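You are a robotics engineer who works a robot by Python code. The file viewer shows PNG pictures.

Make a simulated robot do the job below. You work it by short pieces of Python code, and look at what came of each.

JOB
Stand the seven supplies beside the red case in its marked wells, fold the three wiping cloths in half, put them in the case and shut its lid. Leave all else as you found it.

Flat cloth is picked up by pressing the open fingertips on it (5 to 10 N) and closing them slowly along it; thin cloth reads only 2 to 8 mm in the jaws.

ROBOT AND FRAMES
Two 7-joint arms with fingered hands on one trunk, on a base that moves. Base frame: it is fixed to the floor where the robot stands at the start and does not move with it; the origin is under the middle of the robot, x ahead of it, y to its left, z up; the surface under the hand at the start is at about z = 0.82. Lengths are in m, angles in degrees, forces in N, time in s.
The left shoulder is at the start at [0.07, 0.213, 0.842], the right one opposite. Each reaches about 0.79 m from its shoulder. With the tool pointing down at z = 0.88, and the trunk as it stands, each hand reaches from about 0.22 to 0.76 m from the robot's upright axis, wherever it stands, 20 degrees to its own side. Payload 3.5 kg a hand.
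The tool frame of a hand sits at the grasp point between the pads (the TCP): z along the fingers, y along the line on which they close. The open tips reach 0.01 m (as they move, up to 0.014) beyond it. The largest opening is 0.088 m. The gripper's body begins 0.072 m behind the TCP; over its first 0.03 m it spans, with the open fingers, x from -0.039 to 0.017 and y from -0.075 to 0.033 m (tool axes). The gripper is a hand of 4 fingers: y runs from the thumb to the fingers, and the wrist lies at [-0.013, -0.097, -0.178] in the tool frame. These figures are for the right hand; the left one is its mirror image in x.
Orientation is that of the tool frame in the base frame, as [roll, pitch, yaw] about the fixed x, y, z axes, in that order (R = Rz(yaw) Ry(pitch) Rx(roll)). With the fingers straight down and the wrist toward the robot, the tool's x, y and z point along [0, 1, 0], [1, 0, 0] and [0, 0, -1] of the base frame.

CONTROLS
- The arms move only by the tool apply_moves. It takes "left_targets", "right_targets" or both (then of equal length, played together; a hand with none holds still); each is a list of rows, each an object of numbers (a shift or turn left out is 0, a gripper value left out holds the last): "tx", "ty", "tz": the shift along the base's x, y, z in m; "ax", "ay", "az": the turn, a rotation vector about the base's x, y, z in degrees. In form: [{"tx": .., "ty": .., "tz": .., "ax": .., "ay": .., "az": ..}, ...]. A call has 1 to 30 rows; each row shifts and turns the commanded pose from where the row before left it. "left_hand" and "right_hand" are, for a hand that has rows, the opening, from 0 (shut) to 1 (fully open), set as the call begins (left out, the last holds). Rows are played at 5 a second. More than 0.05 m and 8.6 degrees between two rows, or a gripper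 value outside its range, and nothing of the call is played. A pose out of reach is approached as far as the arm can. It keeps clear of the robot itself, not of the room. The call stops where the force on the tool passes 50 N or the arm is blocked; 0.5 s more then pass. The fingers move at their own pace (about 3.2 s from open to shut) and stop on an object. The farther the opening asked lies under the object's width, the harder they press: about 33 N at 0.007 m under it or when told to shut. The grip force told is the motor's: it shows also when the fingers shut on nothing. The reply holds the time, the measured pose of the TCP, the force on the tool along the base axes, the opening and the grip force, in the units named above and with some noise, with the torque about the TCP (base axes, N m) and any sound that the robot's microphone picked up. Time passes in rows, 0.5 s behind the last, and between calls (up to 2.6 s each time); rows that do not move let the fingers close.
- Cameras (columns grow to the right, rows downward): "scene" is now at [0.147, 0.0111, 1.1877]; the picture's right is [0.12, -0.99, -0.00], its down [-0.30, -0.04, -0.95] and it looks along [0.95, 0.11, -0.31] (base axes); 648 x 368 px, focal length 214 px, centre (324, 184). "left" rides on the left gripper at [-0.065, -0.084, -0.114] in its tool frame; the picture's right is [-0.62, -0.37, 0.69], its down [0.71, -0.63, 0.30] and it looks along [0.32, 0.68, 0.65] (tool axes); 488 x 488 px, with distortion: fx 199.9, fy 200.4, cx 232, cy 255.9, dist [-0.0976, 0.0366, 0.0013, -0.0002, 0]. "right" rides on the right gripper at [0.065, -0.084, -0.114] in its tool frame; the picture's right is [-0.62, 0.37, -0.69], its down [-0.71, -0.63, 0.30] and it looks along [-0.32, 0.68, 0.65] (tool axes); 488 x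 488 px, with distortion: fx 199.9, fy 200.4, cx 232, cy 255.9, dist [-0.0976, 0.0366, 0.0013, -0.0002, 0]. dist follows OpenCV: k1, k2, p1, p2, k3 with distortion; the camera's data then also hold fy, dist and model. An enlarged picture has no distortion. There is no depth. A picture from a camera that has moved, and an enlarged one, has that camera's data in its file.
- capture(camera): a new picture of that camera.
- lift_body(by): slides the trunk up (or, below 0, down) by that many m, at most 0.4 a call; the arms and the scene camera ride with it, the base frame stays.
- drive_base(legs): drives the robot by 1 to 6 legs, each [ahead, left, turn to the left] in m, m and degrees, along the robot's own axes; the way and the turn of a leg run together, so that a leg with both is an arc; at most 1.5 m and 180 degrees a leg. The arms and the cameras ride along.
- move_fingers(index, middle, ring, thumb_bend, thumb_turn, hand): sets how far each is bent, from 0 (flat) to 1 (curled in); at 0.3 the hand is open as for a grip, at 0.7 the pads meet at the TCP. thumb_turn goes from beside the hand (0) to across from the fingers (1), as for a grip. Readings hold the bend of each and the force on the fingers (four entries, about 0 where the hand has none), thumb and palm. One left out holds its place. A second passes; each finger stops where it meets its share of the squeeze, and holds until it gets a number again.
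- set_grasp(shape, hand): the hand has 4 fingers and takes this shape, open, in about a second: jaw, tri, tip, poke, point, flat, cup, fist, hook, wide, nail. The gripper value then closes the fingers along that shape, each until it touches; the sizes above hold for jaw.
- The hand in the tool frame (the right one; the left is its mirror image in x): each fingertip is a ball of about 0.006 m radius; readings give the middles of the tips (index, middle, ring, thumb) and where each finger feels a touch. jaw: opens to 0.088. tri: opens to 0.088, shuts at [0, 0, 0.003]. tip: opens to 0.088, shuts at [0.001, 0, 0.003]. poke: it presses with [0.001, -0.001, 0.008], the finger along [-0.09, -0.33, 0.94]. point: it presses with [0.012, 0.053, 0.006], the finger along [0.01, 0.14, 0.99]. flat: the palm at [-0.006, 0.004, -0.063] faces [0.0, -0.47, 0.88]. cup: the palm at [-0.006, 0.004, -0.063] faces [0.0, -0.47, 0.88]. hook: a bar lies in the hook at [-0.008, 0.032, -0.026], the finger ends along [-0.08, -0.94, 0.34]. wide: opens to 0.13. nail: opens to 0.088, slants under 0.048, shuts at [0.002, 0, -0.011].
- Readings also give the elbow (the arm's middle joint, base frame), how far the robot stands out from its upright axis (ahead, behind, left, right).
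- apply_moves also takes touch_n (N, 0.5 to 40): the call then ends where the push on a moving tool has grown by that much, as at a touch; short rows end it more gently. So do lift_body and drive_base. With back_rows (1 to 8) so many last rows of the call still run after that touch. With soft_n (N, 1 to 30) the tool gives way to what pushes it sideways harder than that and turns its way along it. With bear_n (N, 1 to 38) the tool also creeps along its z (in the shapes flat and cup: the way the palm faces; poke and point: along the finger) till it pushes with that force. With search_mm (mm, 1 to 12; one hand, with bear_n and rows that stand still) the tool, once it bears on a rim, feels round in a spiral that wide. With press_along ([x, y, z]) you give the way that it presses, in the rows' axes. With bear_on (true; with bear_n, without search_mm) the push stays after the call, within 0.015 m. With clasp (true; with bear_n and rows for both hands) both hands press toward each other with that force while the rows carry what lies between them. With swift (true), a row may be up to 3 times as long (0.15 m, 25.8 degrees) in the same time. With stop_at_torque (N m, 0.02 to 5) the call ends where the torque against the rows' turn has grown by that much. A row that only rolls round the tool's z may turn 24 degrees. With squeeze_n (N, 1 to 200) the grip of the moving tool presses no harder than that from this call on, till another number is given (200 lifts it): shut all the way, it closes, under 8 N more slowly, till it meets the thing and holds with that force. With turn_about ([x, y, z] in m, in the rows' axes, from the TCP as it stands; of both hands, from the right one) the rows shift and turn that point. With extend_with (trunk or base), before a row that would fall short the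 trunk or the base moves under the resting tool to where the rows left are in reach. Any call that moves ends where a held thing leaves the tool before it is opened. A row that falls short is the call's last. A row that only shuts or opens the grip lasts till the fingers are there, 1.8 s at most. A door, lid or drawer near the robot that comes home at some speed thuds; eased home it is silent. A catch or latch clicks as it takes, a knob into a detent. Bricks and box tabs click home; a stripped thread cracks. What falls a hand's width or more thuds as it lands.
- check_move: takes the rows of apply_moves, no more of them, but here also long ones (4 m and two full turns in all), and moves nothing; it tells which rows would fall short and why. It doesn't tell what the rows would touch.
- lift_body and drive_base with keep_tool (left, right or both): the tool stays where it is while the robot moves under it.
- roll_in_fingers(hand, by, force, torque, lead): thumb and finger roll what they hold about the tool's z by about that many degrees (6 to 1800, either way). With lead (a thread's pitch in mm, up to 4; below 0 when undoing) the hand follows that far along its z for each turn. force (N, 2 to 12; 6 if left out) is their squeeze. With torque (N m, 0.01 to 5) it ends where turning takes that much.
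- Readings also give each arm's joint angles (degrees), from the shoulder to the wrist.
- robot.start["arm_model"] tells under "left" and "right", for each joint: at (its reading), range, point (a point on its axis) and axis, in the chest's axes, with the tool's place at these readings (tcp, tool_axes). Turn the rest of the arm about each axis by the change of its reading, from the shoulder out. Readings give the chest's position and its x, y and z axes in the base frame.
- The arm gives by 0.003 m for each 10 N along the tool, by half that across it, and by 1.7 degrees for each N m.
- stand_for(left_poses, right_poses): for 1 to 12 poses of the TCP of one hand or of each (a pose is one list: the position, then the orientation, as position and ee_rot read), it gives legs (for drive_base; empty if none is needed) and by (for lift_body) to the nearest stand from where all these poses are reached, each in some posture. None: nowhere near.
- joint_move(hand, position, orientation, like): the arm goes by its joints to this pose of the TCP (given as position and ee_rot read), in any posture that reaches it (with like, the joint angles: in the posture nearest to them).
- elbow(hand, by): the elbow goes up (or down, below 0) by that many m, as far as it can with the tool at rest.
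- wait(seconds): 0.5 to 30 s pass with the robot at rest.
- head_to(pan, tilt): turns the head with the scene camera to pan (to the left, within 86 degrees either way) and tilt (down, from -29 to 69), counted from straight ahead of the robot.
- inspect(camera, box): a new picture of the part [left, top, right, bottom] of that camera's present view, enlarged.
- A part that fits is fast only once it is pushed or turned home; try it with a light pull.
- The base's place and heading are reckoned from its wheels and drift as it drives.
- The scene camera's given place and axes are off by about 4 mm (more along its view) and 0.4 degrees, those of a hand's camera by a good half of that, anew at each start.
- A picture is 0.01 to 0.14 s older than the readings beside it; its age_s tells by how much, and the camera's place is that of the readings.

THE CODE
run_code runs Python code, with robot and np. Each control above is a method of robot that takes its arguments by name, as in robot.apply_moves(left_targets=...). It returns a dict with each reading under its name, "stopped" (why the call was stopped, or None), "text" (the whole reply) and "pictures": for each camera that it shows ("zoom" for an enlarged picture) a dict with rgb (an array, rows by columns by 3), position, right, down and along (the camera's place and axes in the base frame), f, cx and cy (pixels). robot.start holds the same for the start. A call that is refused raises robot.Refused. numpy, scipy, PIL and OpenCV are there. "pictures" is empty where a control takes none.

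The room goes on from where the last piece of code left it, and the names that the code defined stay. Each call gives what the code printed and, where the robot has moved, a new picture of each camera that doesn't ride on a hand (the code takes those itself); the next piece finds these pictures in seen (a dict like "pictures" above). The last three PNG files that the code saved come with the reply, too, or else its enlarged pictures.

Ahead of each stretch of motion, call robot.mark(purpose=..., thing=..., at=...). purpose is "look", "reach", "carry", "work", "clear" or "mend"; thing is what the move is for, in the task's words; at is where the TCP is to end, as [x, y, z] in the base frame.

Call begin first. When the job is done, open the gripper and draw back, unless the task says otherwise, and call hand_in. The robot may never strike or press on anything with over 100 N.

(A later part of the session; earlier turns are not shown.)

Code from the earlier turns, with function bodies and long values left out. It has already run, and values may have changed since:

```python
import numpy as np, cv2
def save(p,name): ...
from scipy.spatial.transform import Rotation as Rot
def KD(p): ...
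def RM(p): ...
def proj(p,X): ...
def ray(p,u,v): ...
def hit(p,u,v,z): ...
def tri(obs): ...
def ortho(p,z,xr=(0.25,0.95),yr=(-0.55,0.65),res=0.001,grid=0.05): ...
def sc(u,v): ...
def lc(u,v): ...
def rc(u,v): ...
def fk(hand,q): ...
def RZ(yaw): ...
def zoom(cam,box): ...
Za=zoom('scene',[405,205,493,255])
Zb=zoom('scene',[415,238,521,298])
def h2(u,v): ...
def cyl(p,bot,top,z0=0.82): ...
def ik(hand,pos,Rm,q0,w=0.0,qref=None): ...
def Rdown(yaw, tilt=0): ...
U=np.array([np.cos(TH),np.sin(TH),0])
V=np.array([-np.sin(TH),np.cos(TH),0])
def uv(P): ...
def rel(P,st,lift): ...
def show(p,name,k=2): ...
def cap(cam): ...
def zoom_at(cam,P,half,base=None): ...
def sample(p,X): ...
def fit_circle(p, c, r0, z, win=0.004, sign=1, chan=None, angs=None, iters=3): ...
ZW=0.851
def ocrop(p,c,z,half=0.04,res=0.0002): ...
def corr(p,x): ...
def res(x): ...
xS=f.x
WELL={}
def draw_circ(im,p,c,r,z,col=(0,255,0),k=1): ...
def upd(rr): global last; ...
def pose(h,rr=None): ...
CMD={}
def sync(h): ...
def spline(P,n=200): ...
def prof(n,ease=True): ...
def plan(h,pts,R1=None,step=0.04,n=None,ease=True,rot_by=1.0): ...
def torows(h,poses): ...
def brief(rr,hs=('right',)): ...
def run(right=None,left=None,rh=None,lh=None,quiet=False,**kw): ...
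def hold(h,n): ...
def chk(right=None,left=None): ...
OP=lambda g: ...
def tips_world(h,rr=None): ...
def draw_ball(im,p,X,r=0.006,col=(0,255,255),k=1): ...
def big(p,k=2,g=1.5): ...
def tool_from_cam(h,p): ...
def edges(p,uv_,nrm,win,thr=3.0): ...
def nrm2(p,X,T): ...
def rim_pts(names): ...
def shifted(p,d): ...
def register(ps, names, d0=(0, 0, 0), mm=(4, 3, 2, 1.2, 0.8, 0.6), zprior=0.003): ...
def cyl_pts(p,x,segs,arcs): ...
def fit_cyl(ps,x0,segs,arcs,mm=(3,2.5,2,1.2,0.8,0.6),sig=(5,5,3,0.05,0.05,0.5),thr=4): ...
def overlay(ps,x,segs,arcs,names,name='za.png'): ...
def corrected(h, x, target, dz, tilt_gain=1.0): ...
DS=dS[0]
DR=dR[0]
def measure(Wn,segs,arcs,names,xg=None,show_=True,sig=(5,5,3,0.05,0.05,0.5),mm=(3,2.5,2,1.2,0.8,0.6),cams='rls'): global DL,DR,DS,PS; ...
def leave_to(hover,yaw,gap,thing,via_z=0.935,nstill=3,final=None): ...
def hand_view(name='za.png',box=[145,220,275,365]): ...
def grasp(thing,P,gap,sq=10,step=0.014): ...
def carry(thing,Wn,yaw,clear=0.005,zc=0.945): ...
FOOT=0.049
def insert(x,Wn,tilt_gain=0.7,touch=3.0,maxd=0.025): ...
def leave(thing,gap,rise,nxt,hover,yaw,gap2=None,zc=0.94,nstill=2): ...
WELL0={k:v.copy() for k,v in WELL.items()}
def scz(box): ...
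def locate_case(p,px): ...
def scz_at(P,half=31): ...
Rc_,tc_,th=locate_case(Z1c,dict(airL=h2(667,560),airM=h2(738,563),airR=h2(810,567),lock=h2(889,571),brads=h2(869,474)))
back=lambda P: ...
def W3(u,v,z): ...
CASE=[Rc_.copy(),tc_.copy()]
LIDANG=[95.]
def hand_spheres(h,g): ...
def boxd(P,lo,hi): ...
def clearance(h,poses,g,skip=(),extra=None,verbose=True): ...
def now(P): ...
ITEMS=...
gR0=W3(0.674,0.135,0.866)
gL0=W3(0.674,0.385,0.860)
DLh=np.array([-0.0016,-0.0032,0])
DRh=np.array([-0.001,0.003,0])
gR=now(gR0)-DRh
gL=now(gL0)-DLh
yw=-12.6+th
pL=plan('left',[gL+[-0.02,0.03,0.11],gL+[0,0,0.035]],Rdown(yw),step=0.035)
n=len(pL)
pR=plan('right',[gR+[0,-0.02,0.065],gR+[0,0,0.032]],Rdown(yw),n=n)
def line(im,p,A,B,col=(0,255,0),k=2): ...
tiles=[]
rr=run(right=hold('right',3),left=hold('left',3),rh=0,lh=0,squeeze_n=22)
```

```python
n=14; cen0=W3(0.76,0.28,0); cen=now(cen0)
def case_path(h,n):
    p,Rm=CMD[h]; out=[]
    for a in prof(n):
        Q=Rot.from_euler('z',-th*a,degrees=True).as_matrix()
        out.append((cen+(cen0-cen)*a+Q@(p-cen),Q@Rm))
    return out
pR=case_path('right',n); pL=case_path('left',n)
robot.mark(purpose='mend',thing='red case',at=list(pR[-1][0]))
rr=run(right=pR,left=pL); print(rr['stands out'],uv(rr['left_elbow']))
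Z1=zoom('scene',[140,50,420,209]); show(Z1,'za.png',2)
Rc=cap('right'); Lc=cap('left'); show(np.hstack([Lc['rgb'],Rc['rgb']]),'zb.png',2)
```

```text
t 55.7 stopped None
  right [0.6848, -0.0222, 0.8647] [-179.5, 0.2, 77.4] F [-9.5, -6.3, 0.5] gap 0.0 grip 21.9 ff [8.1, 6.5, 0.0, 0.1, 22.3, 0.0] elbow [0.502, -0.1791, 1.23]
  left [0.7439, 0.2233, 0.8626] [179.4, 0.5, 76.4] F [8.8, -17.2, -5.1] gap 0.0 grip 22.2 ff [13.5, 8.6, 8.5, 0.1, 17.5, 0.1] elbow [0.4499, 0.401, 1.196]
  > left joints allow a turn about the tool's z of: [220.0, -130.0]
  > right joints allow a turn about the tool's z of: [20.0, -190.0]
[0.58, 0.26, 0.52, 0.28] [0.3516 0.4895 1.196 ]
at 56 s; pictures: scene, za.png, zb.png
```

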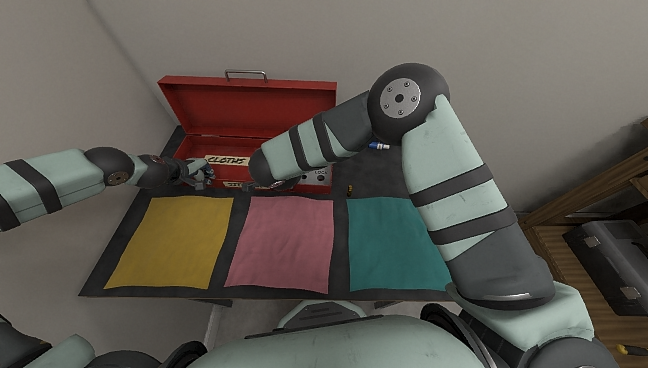

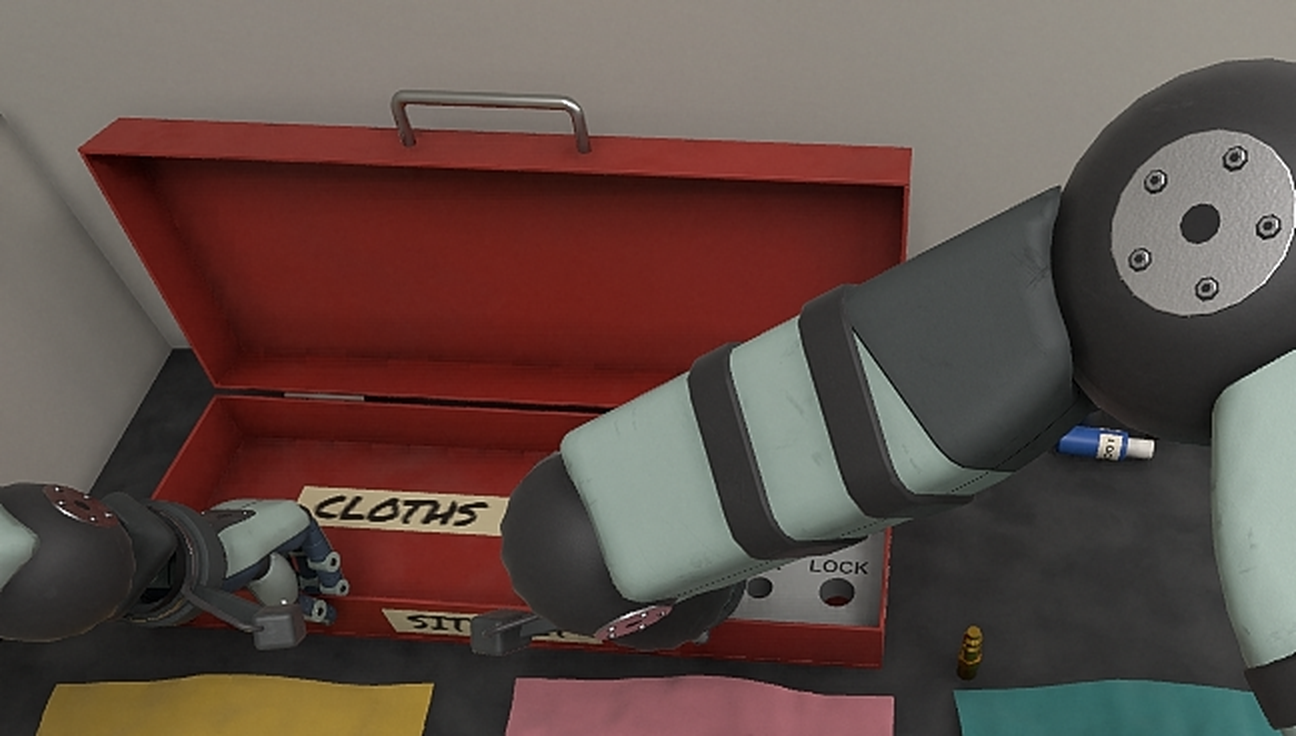

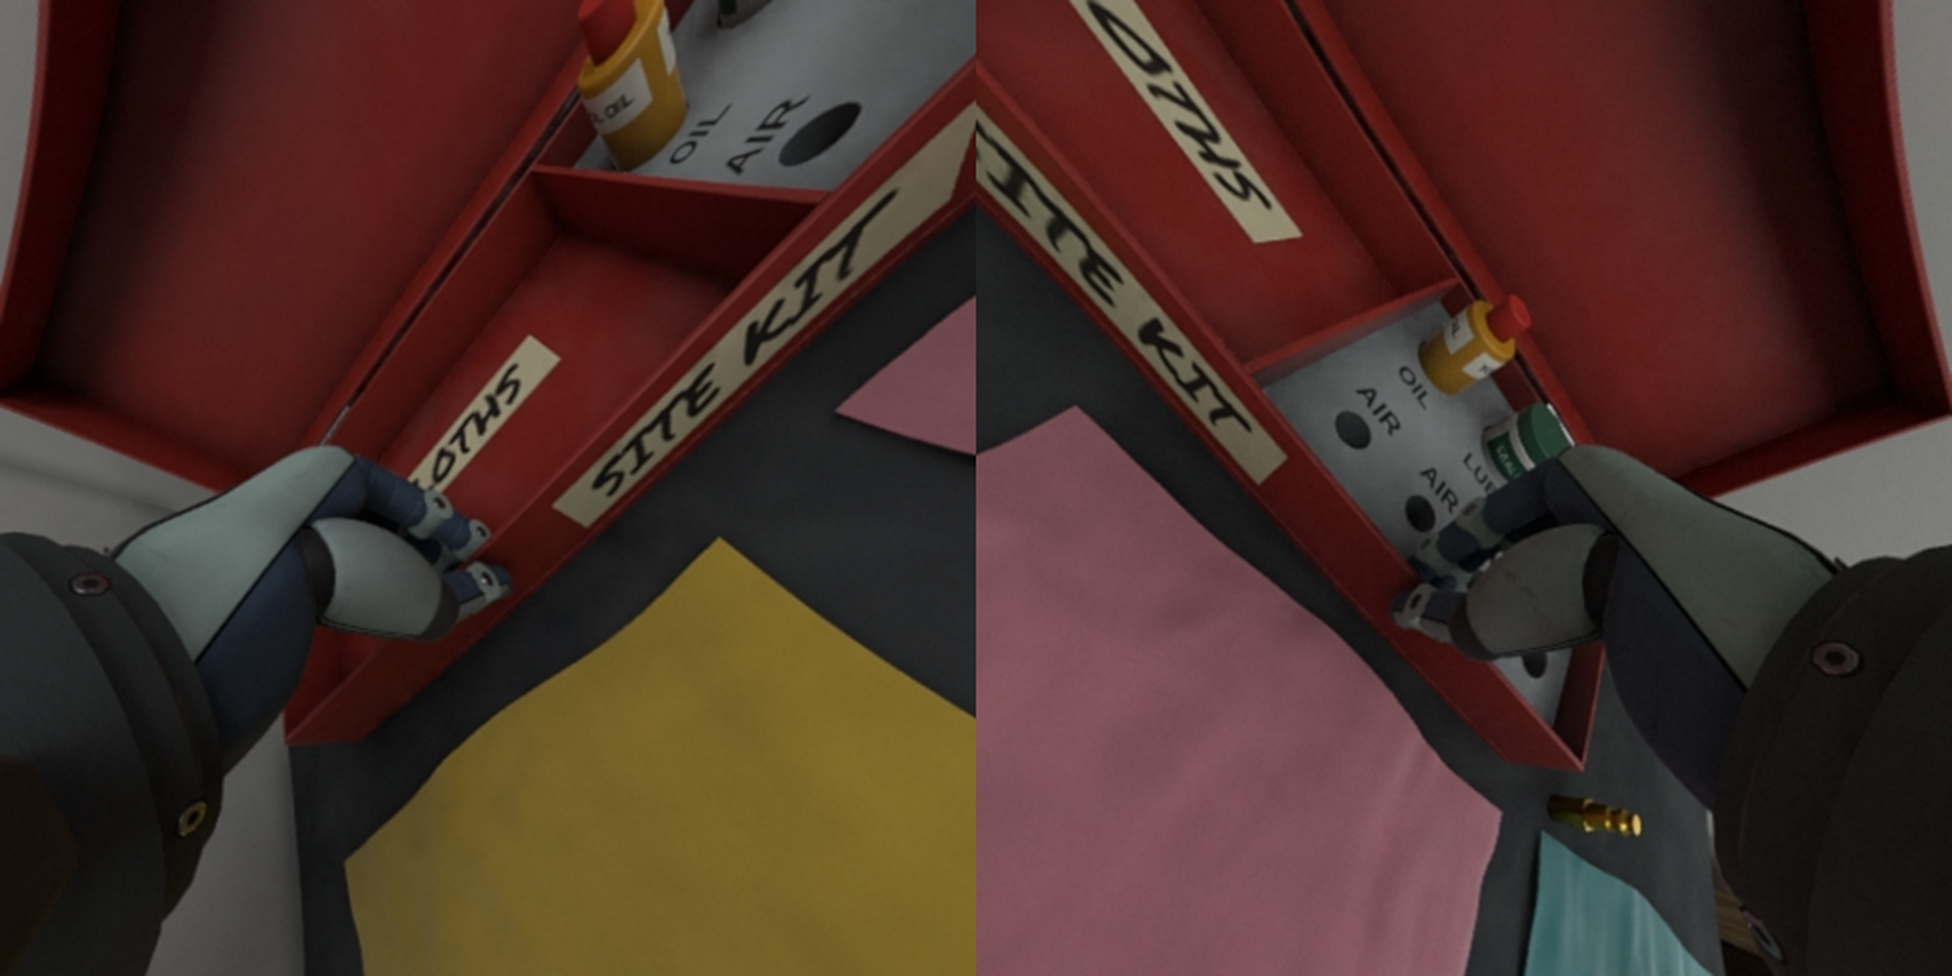

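```python
CMD['right']=pR[-1]; CMD['left']=pL[-1]
def run(right=None,left=None,rh=None,lh=None,quiet=False,**kw):
    a={}
    if right is not None: a['right_targets']=torows('right',right)
    if left is not None: a['left_targets']=torows('left',left)
    if rh is not None: a['right_hand']=float(rh)
    if lh is not None: a['left_hand']=float(lh)
    rr=upd(robot.apply_moves(**a,**kw))
    hs=[h for h,x in (('right',right),('left',left)) if x is not None]; warn=False
    for h,x in (('right',right),('left',left)):
        if x is None: continue
        if rr['stopped'] or 'bear_n' in kw or 'soft_n' in kw: CMD[h]=(pose(h)[0],x[-1][1] if np.allclose(x[-1][1],x[0][1]) else pose(h)[1])
        else:
            CMD[h]=x[-1]; e=np.linalg.norm(pose(h)[0]-x[-1][0])
            if e>0.004 or np.linalg.norm(rr[h+'_wrist_force'])>5: warn=True; print('WARNING',h,'off by',round(e*1000,1),'mm')
    if not quiet or warn or rr['stopped']: brief(rr,hs)
    return rr
Z1c=shifted(corr(Z1,xS),DS)
for n,(a,b,z) in dict(FRtop=(885,629,.872),FRbot=(881,666,.82),BLtop=(214,395,.872),lock=(836,592,ZW),airR=(758,588,ZW)).items():
    P=hit(Z1c,*h2(a,b),z); print(n,uv(P))
print(uv(WELL0['lock']),uv(WELL0['airR']))
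print('FL',uv(hit(shifted(Lc,DLh),*h2(287,744),0.872)))
```

```text
FRtop [0.6579 0.0116 0.872 ]
FRbot [0.6623 0.0132 0.82  ]
BLtop [0.8657 0.5135 0.872 ]
lock [0.7013 0.0436 0.851 ]
airR [0.7044 0.0962 0.851 ]
[0.7123 0.059  0.851 ] [0.7125 0.1113 0.851 ]
FL [0.6896 0.5212 0.872 ]
at 56 s; pictures: none, as the robot has not moved
```

```python
thn=-3.3; Q=Rot.from_euler('z',thn,degrees=True).as_matrix(); CASE=[Q,W3(0.7013,0.0436,0.851)-Q@WELL0['lock']]
ITEMS.update(oil=(now(WELL0['oil']),0.018,0.905),lube=(now(WELL0['lube']),0.021,0.885),brads=((0.83,-0.34),0.026,0.877))
robot.mark(purpose='clear',thing='red case',at=list(CMD['right'][0]+[0,0,0.04]))
pR=hold('right',2)+plan('right',[CMD['right'][0]+[0,0,0.04]],n=3,ease=False); pL=hold('left',2)+plan('left',[CMD['left'][0]+[0,0,0.04]],n=3,ease=False)
rr=run(right=pR,left=pL,rh=OP(0.028),lh=OP(0.028))
pR=plan('right',[[0.68,-0.07,0.925],[0.72,-0.27,0.93],[0.80,-0.385,0.912],[0.8125,-0.3925,0.888]],Rdown(-8)); n=len(pR)
pL=plan('left',[[0.755,0.222,0.975]],Rdown(-42),n=8); pL+= [pL[-1]]*(n-8)
c1=clearance('right',pR,0.028); c2=clearance('left',pL,0.028); chk(right=pR,left=pL)
```

```text
t 59.4 stopped None
  right [0.6878, -0.0178, 0.9059] [179.8, 0.0, 77.5] F [-0.1, -0.3, 0.1] gap 0.0284 grip 0.0 ff [0.1, 0.0, 0.0, 0.0, 0.0, 0.0] elbow [0.4899, -0.1861, 1.255]
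  left [0.7414, 0.2319, 0.9004] [179.8, 0.2, 77.2] F [0.3, -0.1, 0.0] gap 0.0275 grip 0.1 ff [0.0, 0.0, 0.0, 0.0, 0.0, 0.0] elbow [0.4372, 0.4029, 1.214]
  > left joints allow a turn about the tool's z of: [220.0, -130.0]
  > right joints allow a turn about the tool's z of: [20.0, -190.0]
right clearance mm (row): {'air2': (13, 13), 'brads': (17, 13), 'air3': (22, 13), 'front': (26, 0)}
left clearance mm (row): {'front': (21, 0)}
every row is in reach
left fingertips at the last pose, as now bent (base frame): [[0.765, 0.205, 0.973], [0.775, 0.216, 0.973], [0.783, 0.225, 0.976], [0.738, 0.236, 0.973]]
right fingertips at the last pose, as now bent (base frame): [[0.834, -0.387, 0.885], [0.832, -0.402, 0.885], [0.804, -0.412, 0.935], [0.792, -0.39, 0.886]]
at 59 s; pictures: scene
```

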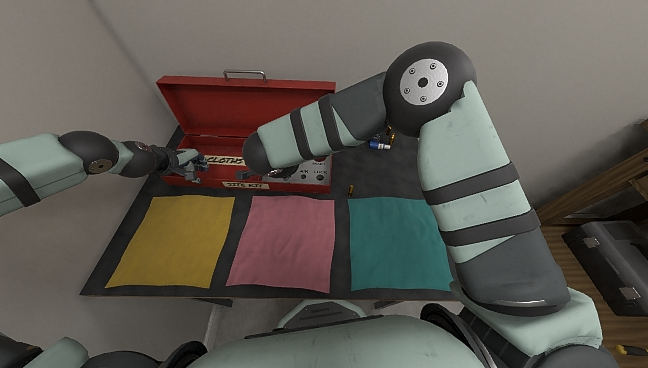

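```python
robot.mark(purpose='reach',thing='air fitting',at=[0.8125,-0.3925,0.853])
pR=plan('right',[[0.68,-0.07,0.925],[0.72,-0.27,0.932],[0.80,-0.385,0.916],[0.8125,-0.3925,0.892]],Rdown(-8)); n=len(pR)
pL=plan('left',[[0.755,0.222,0.975]],Rdown(-42),n=8); pL+= [pL[-1]]*(n-8)
rr=run(right=pR,left=pL); print(rr['stands out'],uv(rr['left_elbow']))
Z=zoom('right',[120,180,290,350]); show(big(Z,2,1.8),'za.png',1)
Zw=scz([240,135,346,195]); show(Zw,'zb.png',2)
L2=cap('left'); show(L2,'zc.png',2)
```

```text
t 63.2 stopped None
  right [0.8133, -0.3922, 0.8915] [-180.0, 0.1, 81.7] F [0.3, -0.2, 0.2] gap 0.0284 grip 0.0 ff [0.0, 0.0, 0.1, 0.0, 0.0, 0.0] elbow [0.459, -0.4159, 1.2021]
  left [0.7535, 0.2214, 0.9761] [-179.9, 0.0, 48.0] F [0.0, -0.1, 0.0] gap 0.0275 grip 0.1 ff [0.1, 0.1, 0.0, 0.1, 0.0, 0.0] elbow [0.4311, 0.394, 1.2379]
  > left joints allow a turn about the tool's z of: [200.0, -150.0]
  > right joints allow a turn about the tool's z of: [60.0, -70.0]
[0.7, 0.26, 0.51, 0.45] [0.3348 0.4786 1.2379]
at 63 s; pictures: scene, za.png, zb.png, zc.png
```

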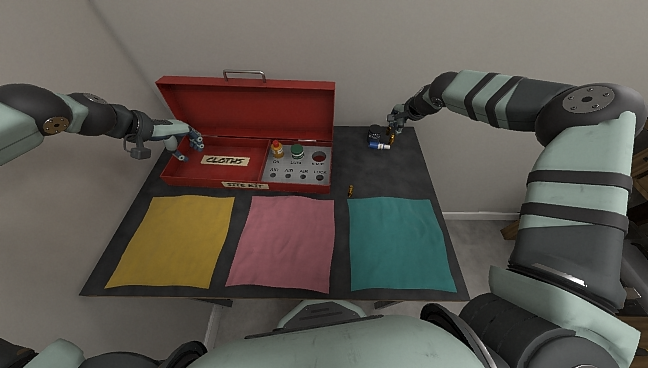

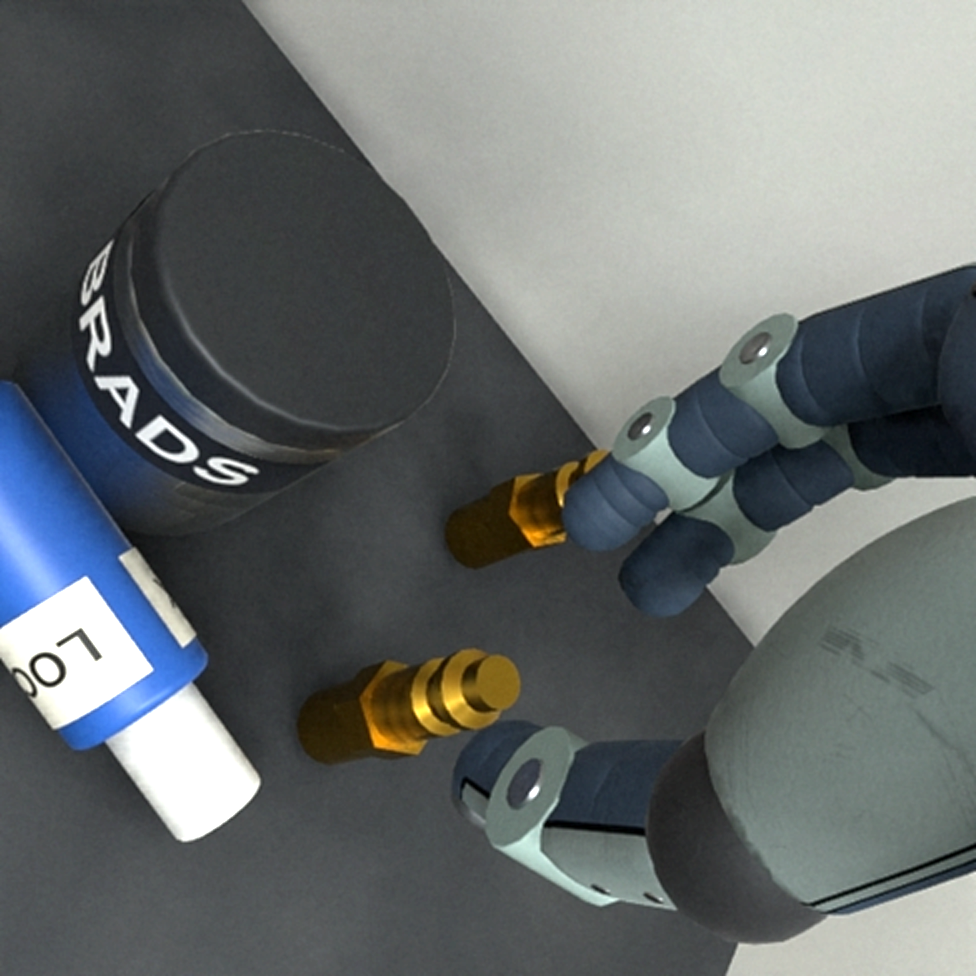

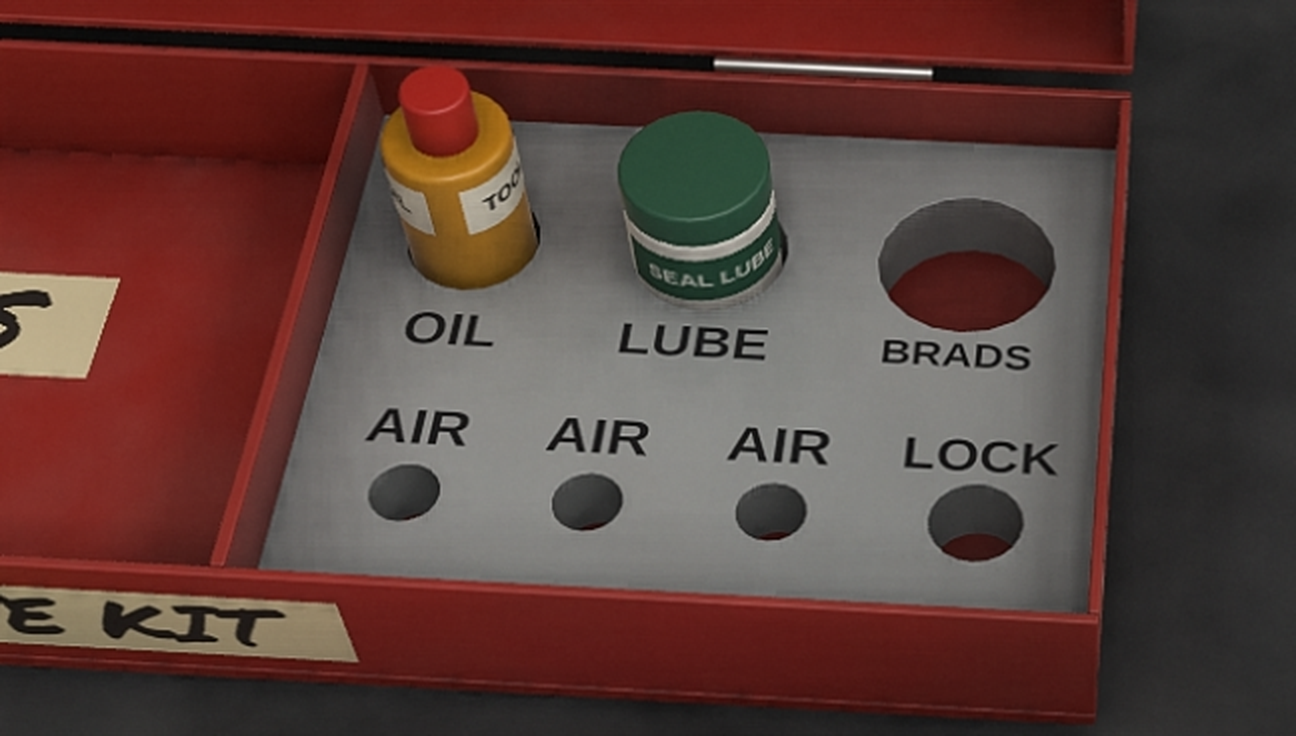

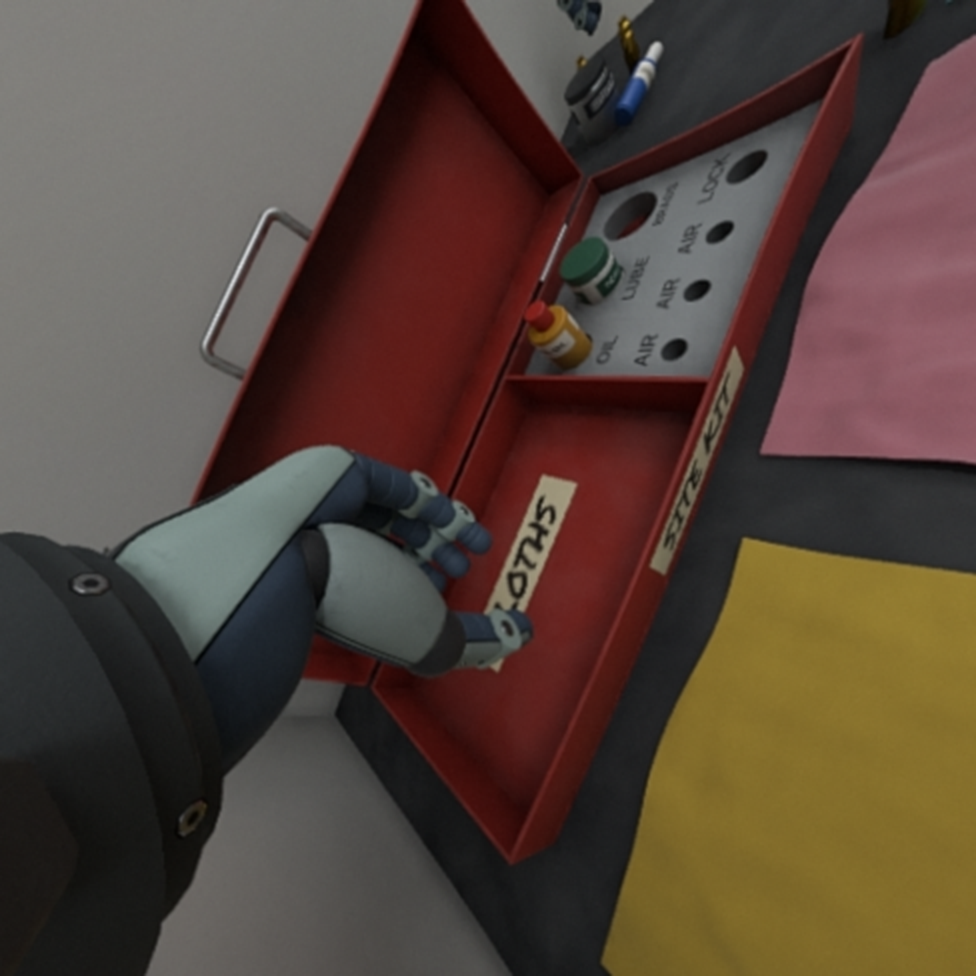

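```python
Rc_,tc_,th=locate_case(Zw,dict(airL=h2(404,492),airM=h2(587,501),airR=h2(771,511),lock=h2(975,523),brads=h2(966,264)))
CASE=[Rc_,tc_]; print(th)
for n in WELL0: WELL[n]=now(WELL0[n])
print({n:WELL[n] for n in WELL}); print('centre moved',uv(now(cen0))-uv(cen0))
ITEMS.update(oil=(WELL['oil'],0.018,0.905),lube=(WELL['lube'],0.021,0.885))
S2=seen['scene']
free=['brads','airL','airM','airR','lock']
zl=[zoom_at('left',WELL[n],45,L2) for n in ('airM','lock')]
r2=register(zl,free,d0=(-0.0016,-0.0032,0),mm=(5,4,3,2,1.2,0.8,0.6)); print(r2); DL=r2[0]
def sideview(p,c,z0=0.815,z1=0.88,half=0.015,res=0.0001):
    d=np.array(c[:2])-p['position'][:2]; d/=np.linalg.norm(d); e=np.array([d[1],-d[0],0])
    s_=np.arange(-half,half,res); zz=np.arange(z1,z0,-res); SS,ZZ=np.meshgrid(s_,zz)
    X=np.r_[c[:2],0]+SS.reshape(-1,1)*e+ZZ.reshape(-1,1)*np.array([0,0,1.])
    q=proj(p,X).astype(np.float32); im=cv2.remap(np.ascontiguousarray(p['rgb']),q[:,0].reshape(SS.shape),q[:,1].reshape(SS.shape),cv2.INTER_CUBIC)
    im=np.clip(im*2.0,0,255).astype(np.uint8)
    for z in np.arange(0.82,z1,0.005):
        r_=int((z1-z)/res); cv2.line(im,(0,r_),(30,r_),(0,255,0),1); cv2.putText(im,'%d'%round((z-0.82)*1000),(2,r_-2),0,0.4,(255,255,0),1)
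    for s1 in (-0.008,-0.006,0,0.006,0.008): c_=int((s1+half)/res); cv2.line(im,(c_,im.shape[0]-30),(c_,im.shape[0]),(0,255,0),1); cv2.line(im,(c_,0),(c_,60),(0,255,0),1)
    return im
Za2=zoom('right',[165,262,250,347])
show(np.hstack([sideview(Zb,[0.6279,-0.1903]),sideview(Za,[0.8558,-0.4014]),sideview(Za2,[0.8135,-0.393])]),'za.png',1)
show(big(Za2,2,2),'zb.png',1)
```

```text
airL (array([0.7356, 0.036 , 0.851 ]), np.float64(0.009068249398729472), 0.09387714899658679, 72)
airM (array([ 0.7227, -0.0096,  0.851 ]), np.float64(0.009039553543857552), 0.0932178514871278, 72)
airR (array([ 0.7098, -0.0552,  0.851 ]), np.float64(0.009078693638168944), 0.07153896916558232, 72)
lock (array([ 0.6954, -0.1055,  0.851 ]), np.float64(0.012049933292583708), 0.09934259301472466, 72)
brads (array([ 0.781 , -0.1202,  0.851 ]), np.float64(0.023994584568482167), 0.1001205709532365, 72)
res [[0.02, 0.01], [-0.02, 0.01], [-0.05, 0.02], [-0.04, 0.01], [0.08, -0.05]]
-3.0566510588711218
{'oil': array([0.8183, 0.0105, 0.851 ]), 'lube': array([ 0.8004, -0.0525,  0.851 ]), 'brads': array([ 0.7811, -0.1203,  0.851 ]), 'airL': array([0.7357, 0.036 , 0.851 ]), 'airM': array([ 0.7227, -0.0096,  0.851 ]), 'airR': array([ 0.7097, -0.0551,  0.851 ]), 'lock': array([ 0.6954, -0.1055,  0.851 ])}
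centre moved [ 0.0011 -0.0131  0.    ]
(array([-0.0033,  0.0009,  0.0009]), 116, 155)
at 63 s; pictures: za.png, zb.png
```

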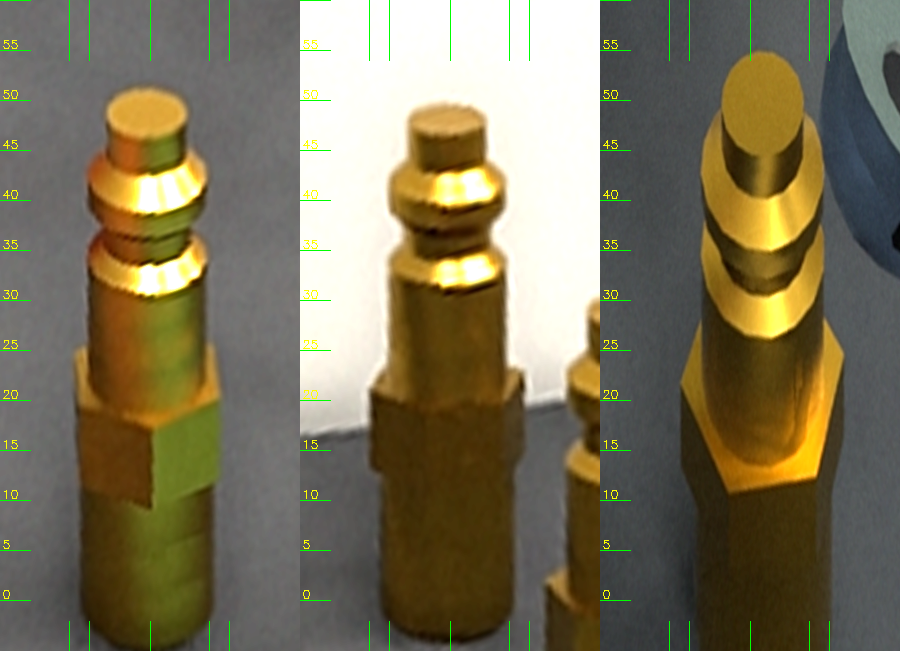

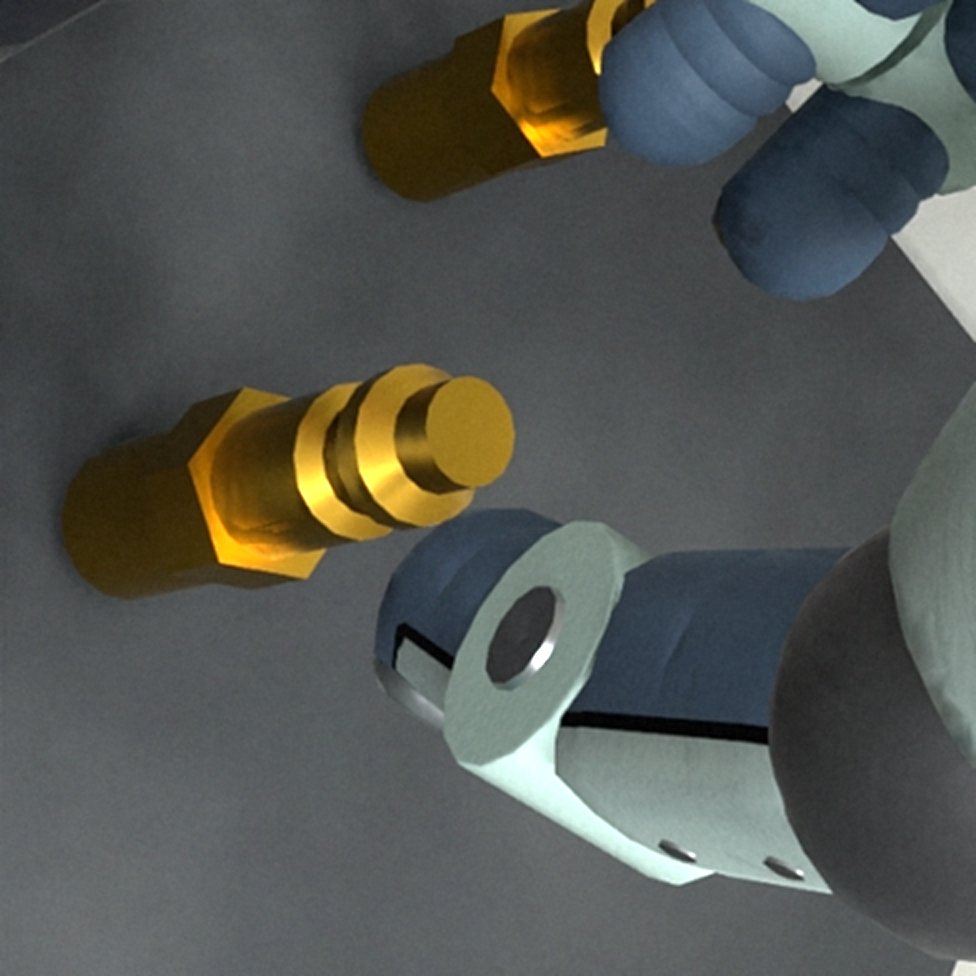

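```python
asegs=[(0.001,0.009,0.0067),(0.028,0.033,0.006)]; aarcs=[(0.0003,0.0067,1)]
atop=[(0.048,0.004,1),(0.048,0.004,-1),(0.0413,0.006,1),(0.034,0.006,1)]
fx=fit_cyl([Za2],[0.8125,-0.394,0.8215,0,0,0],asegs,aarcs+atop,mm=(1.5,1.2,0.8,0.6,0.5),sig=(5,5,3,0.001,0.001,0.05),thr=1.5); print(fx)
Zs=scz_at([0.8135,-0.393,0.845])
overlay([Za2,Zs],fx[0],asegs,aarcs+atop,[])
f=fit_circle(Z,hit(Z,*h2(308,281),0.8765),0.023,0.8765,sign=0,angs=np.arange(-130,60,4),win=0.002); print('brads',f)
```

```text
(array([ 0.8114, -0.3926,  0.8225,  0.0186, -0.018 ,  0.    ]), 190, 199)
brads (array([ 0.8439, -0.3365,  0.8765]), np.float64(0.023444354750586868), 0.1287412965345451, 48)
at 63 s; pictures: za.png
```

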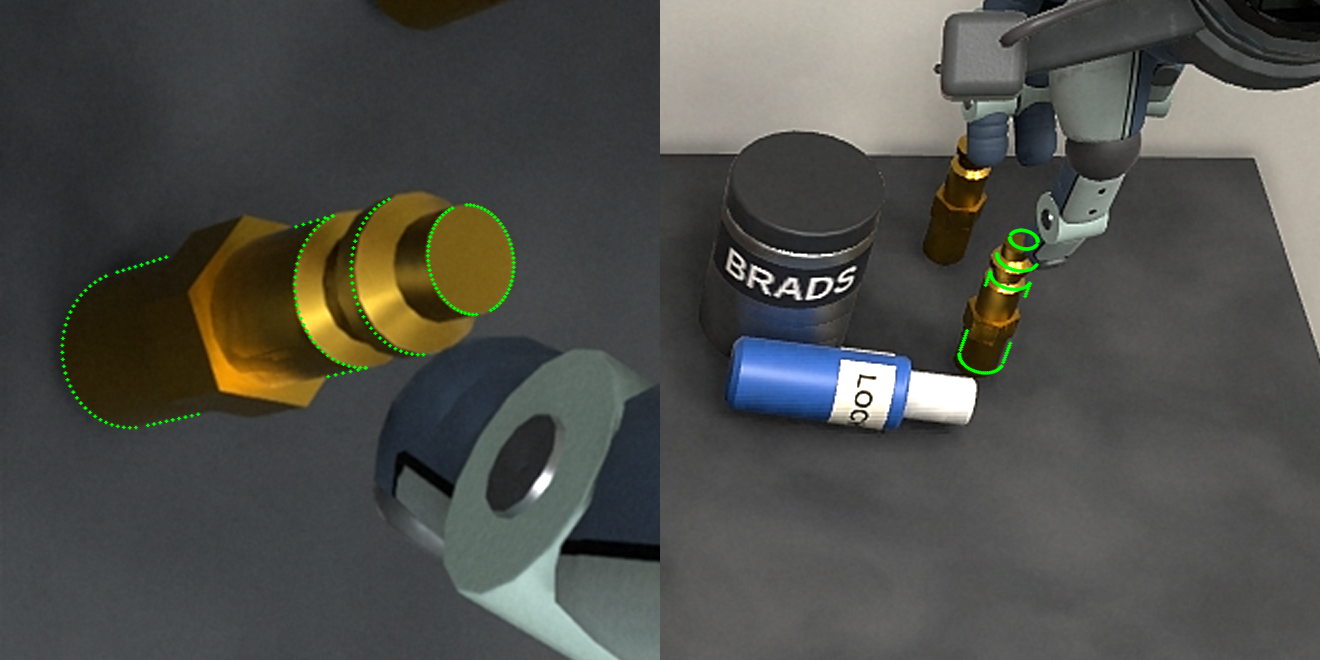

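```python
ITEMS['brads']=((0.8435,-0.3365),0.024,0.877)
g=np.array([0.8128,-0.3932,0.8558])-(pose('right')[0]-CMD['right'][0])
clearance('right',[(g,CMD['right'][1])],0.022,skip=('air2',))
rr=grasp('air fitting',g,0.022,sq=6,step=0.012)
Za2=zoom('right',[165,262,250,347]); Zs=scz_at([0.8135,-0.393,0.845])
show(np.hstack([big(Za2,2,2)[120:856],big(Zs)[:,300:1000]]),'za.png',1)
```

```text
right clearance mm (row): {'air3': (10, 0), 'brads': (22, 0), 'table': (25, 0)}
t 66.6 stopped None
  right [0.8125, -0.3932, 0.8564] [-180.0, 0.2, 81.8] F [0.1, -0.3, 0.1] gap 0.0058 grip 6.4 ff [2.6, 3.4, 0.0, 0.0, 5.8, 0.0] elbow [0.466, -0.4172, 1.185]
  > right joints allow a turn about the tool's z of: [60.0, -70.0]
[[0.007, 0.0079, 0.003], [-0.0082, 0.0072, 0.0031], [-0.0206, -0.0069, -0.0524], [-0.0001, -0.0086, 0.0015]]
at 67 s; pictures: scene, za.png
```

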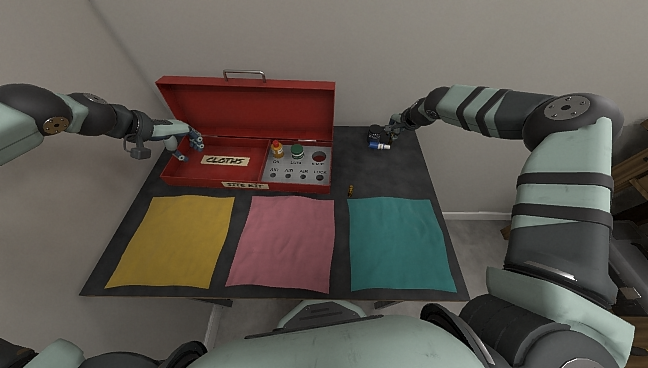

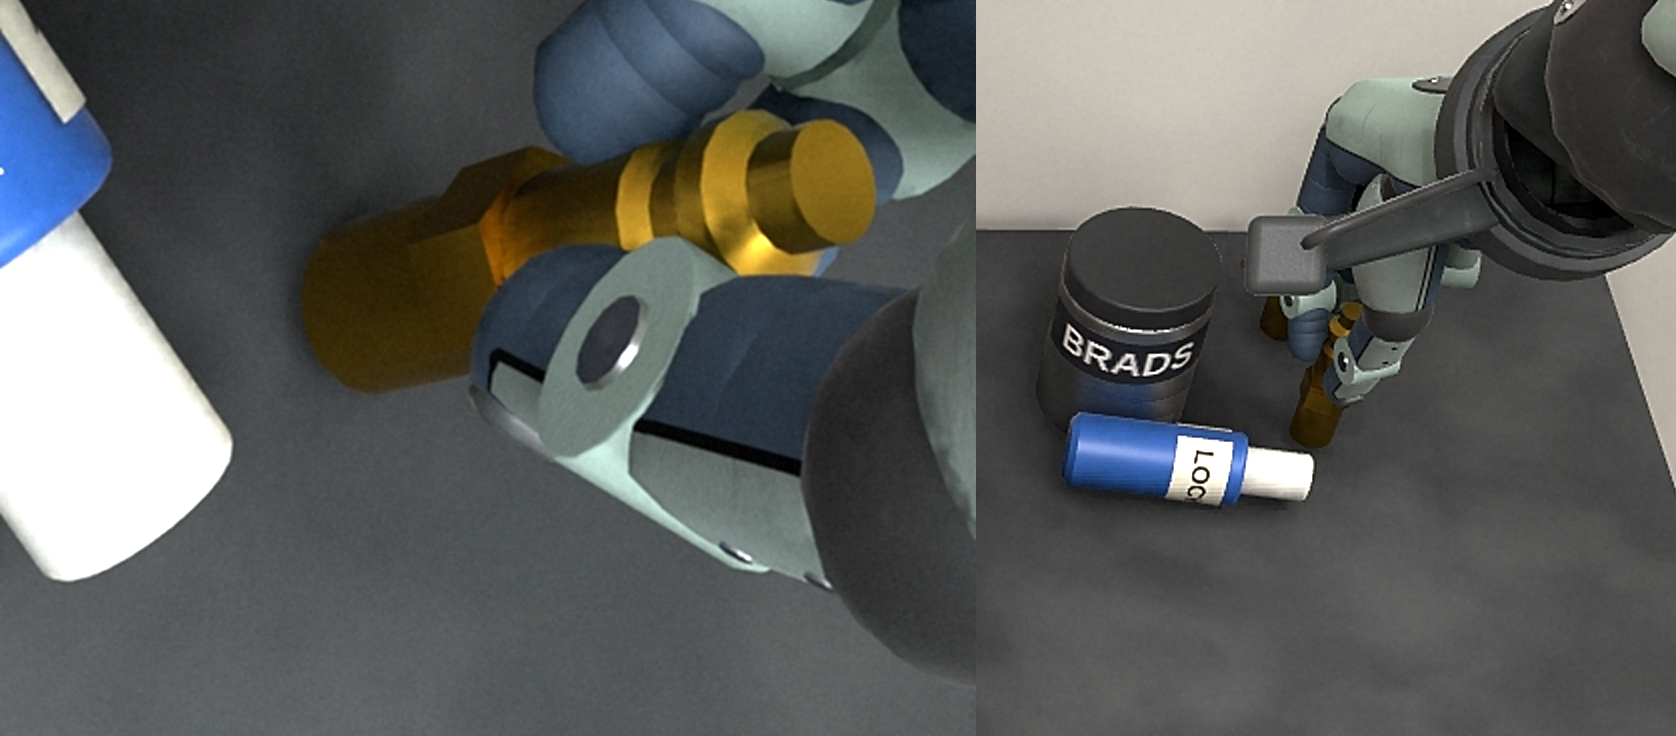

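```python
def carry(thing,Wn,yaw,vias,rad,gap,clear=0.005,minc=0.004):
    p0=CMD['right'][0]; W=WELL[Wn]; T=W-DR+[0,0,clear+FOOT]
    d=T-np.array(vias[-1]); d[2]=0; dn=d/np.linalg.norm(d)
    pts=[p0+[0,0,0.03]]+vias+[T-dn*0.004+[0,0,0.018],T]
    pl_=plan('right',pts,Rdown(yaw),rot_by=0.85)
    held=[(0,0,FOOT-rad,rad),(0,0,0,rad)]
    c=clearance('right',pl_,gap,skip=('table','plate'),extra=held)
    t=robot.check_move(right_targets=torows('right',pl_))['text']
    if 'every row is in reach' not in t or c<minc: print(t); raise RuntimeError('not moved')
    robot.mark(purpose='carry',thing=thing,at=list(T-[0,0,clear+0.022]))
    return run(right=pl_)
del ITEMS['air2']
FOOT=0.034; INH=np.array([0,-0.0005,0.034])
rr=carry('air fitting','airL',0,[[0.785,-0.35,0.925],[0.72,-0.15,0.928],[0.728,-0.01,0.922]],0.008,0.008)
DR=np.array([-0.001,0.004,-0.0025])
x=measure('airL',asegs,aarcs+atop,free,sig=(5,5,2,0.1,0.1,0.05),mm=(2.5,2,1.5,1.2,0.8,0.6),cams='rl')
```

```text
right clearance mm (row): {'air3': (16, 0), 'brads': (22, 0), 'rightw': (22, 9), 'div': (25, 15), 'front': (27, 15), 'oil': (28, 15)}
t 70.9 stopped None
  right [0.737, 0.0317, 0.8929] [179.9, 0.1, 89.9] F [0.0, 0.0, -0.2] gap 0.0038 grip 6.5 ff [2.2, 3.9, 0.0, 0.0, 5.5, 0.1] elbow [0.5019, -0.164, 1.2229]
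  > right joints allow a turn about the tool's z of: [10.0, -120.0]
reg (array([-0.002 ,  0.0044, -0.0031]), 127, 135) (array([-0.0028,  0.0015,  0.0014]), 41, 48) (array([ 0.0003,  0.0001, -0.0002]), 146, 150)
inl (197, 251) offset mm [ 0.33 -0.43  5.68] tilt [-1.67  1.52] dr -0.01 in hand [-0.0005  0.0009  0.0332]
at 71 s; pictures: scene, za.png
```

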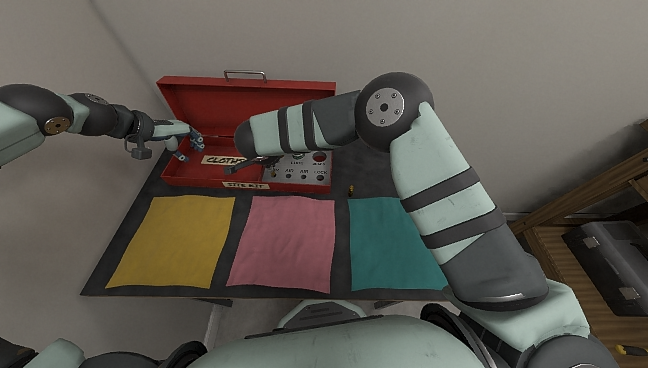

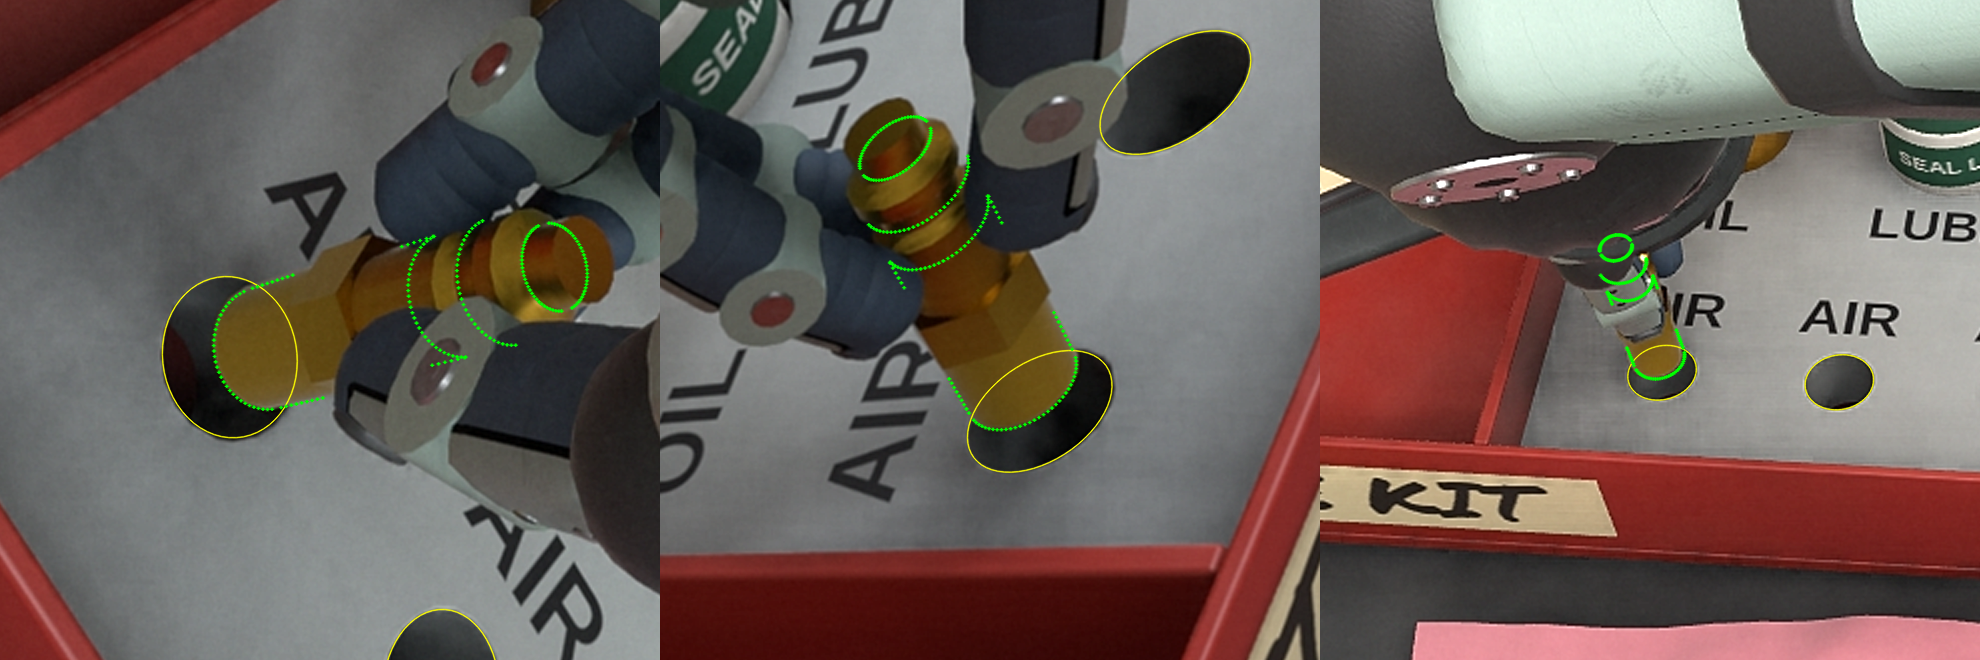

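```python
for Ht in (0.049,0.050,0.051):
    k=Ht/0.048; at2=[(0.048*k,0.004,1),(0.048*k,0.004,-1)]
    fx=fit_cyl(PS[:2],np.r_[x[:3],0,0,0],asegs[:1],aarcs+at2,mm=(1.5,1.2,0.8,0.6,0.4),sig=(5,5,2,0.1,0.1,0.05),thr=1.5); print(Ht,fx[1:],(fx[0][:3]-WELL['airL'])*1000,np.degrees(fx[0][3:5]))
atop=[(0.050,0.004,1),(0.050,0.004,-1)]; asegs=asegs[:1]
fx=fit_cyl(PS[:2],np.r_[x[:3],0,0,0],asegs,aarcs+atop,mm=(1.5,1.2,0.8,0.6,0.4),sig=(5,5,2,0.1,0.1,0.05),thr=1.5); x=fx[0]
overlay(PS,x,asegs,aarcs+atop,free)
```

```text
0.049 (227, 231) [-0.3801  0.6439  7.0961] [ 0.439 -0.962]
0.05 (231, 237) [-0.078  0.178  6.401] [-0.1428 -0.1005]
0.051 (226, 235) [ 0.2226 -0.2787  5.6735] [-0.7168  0.6628]
at 71 s; pictures: za.png
```

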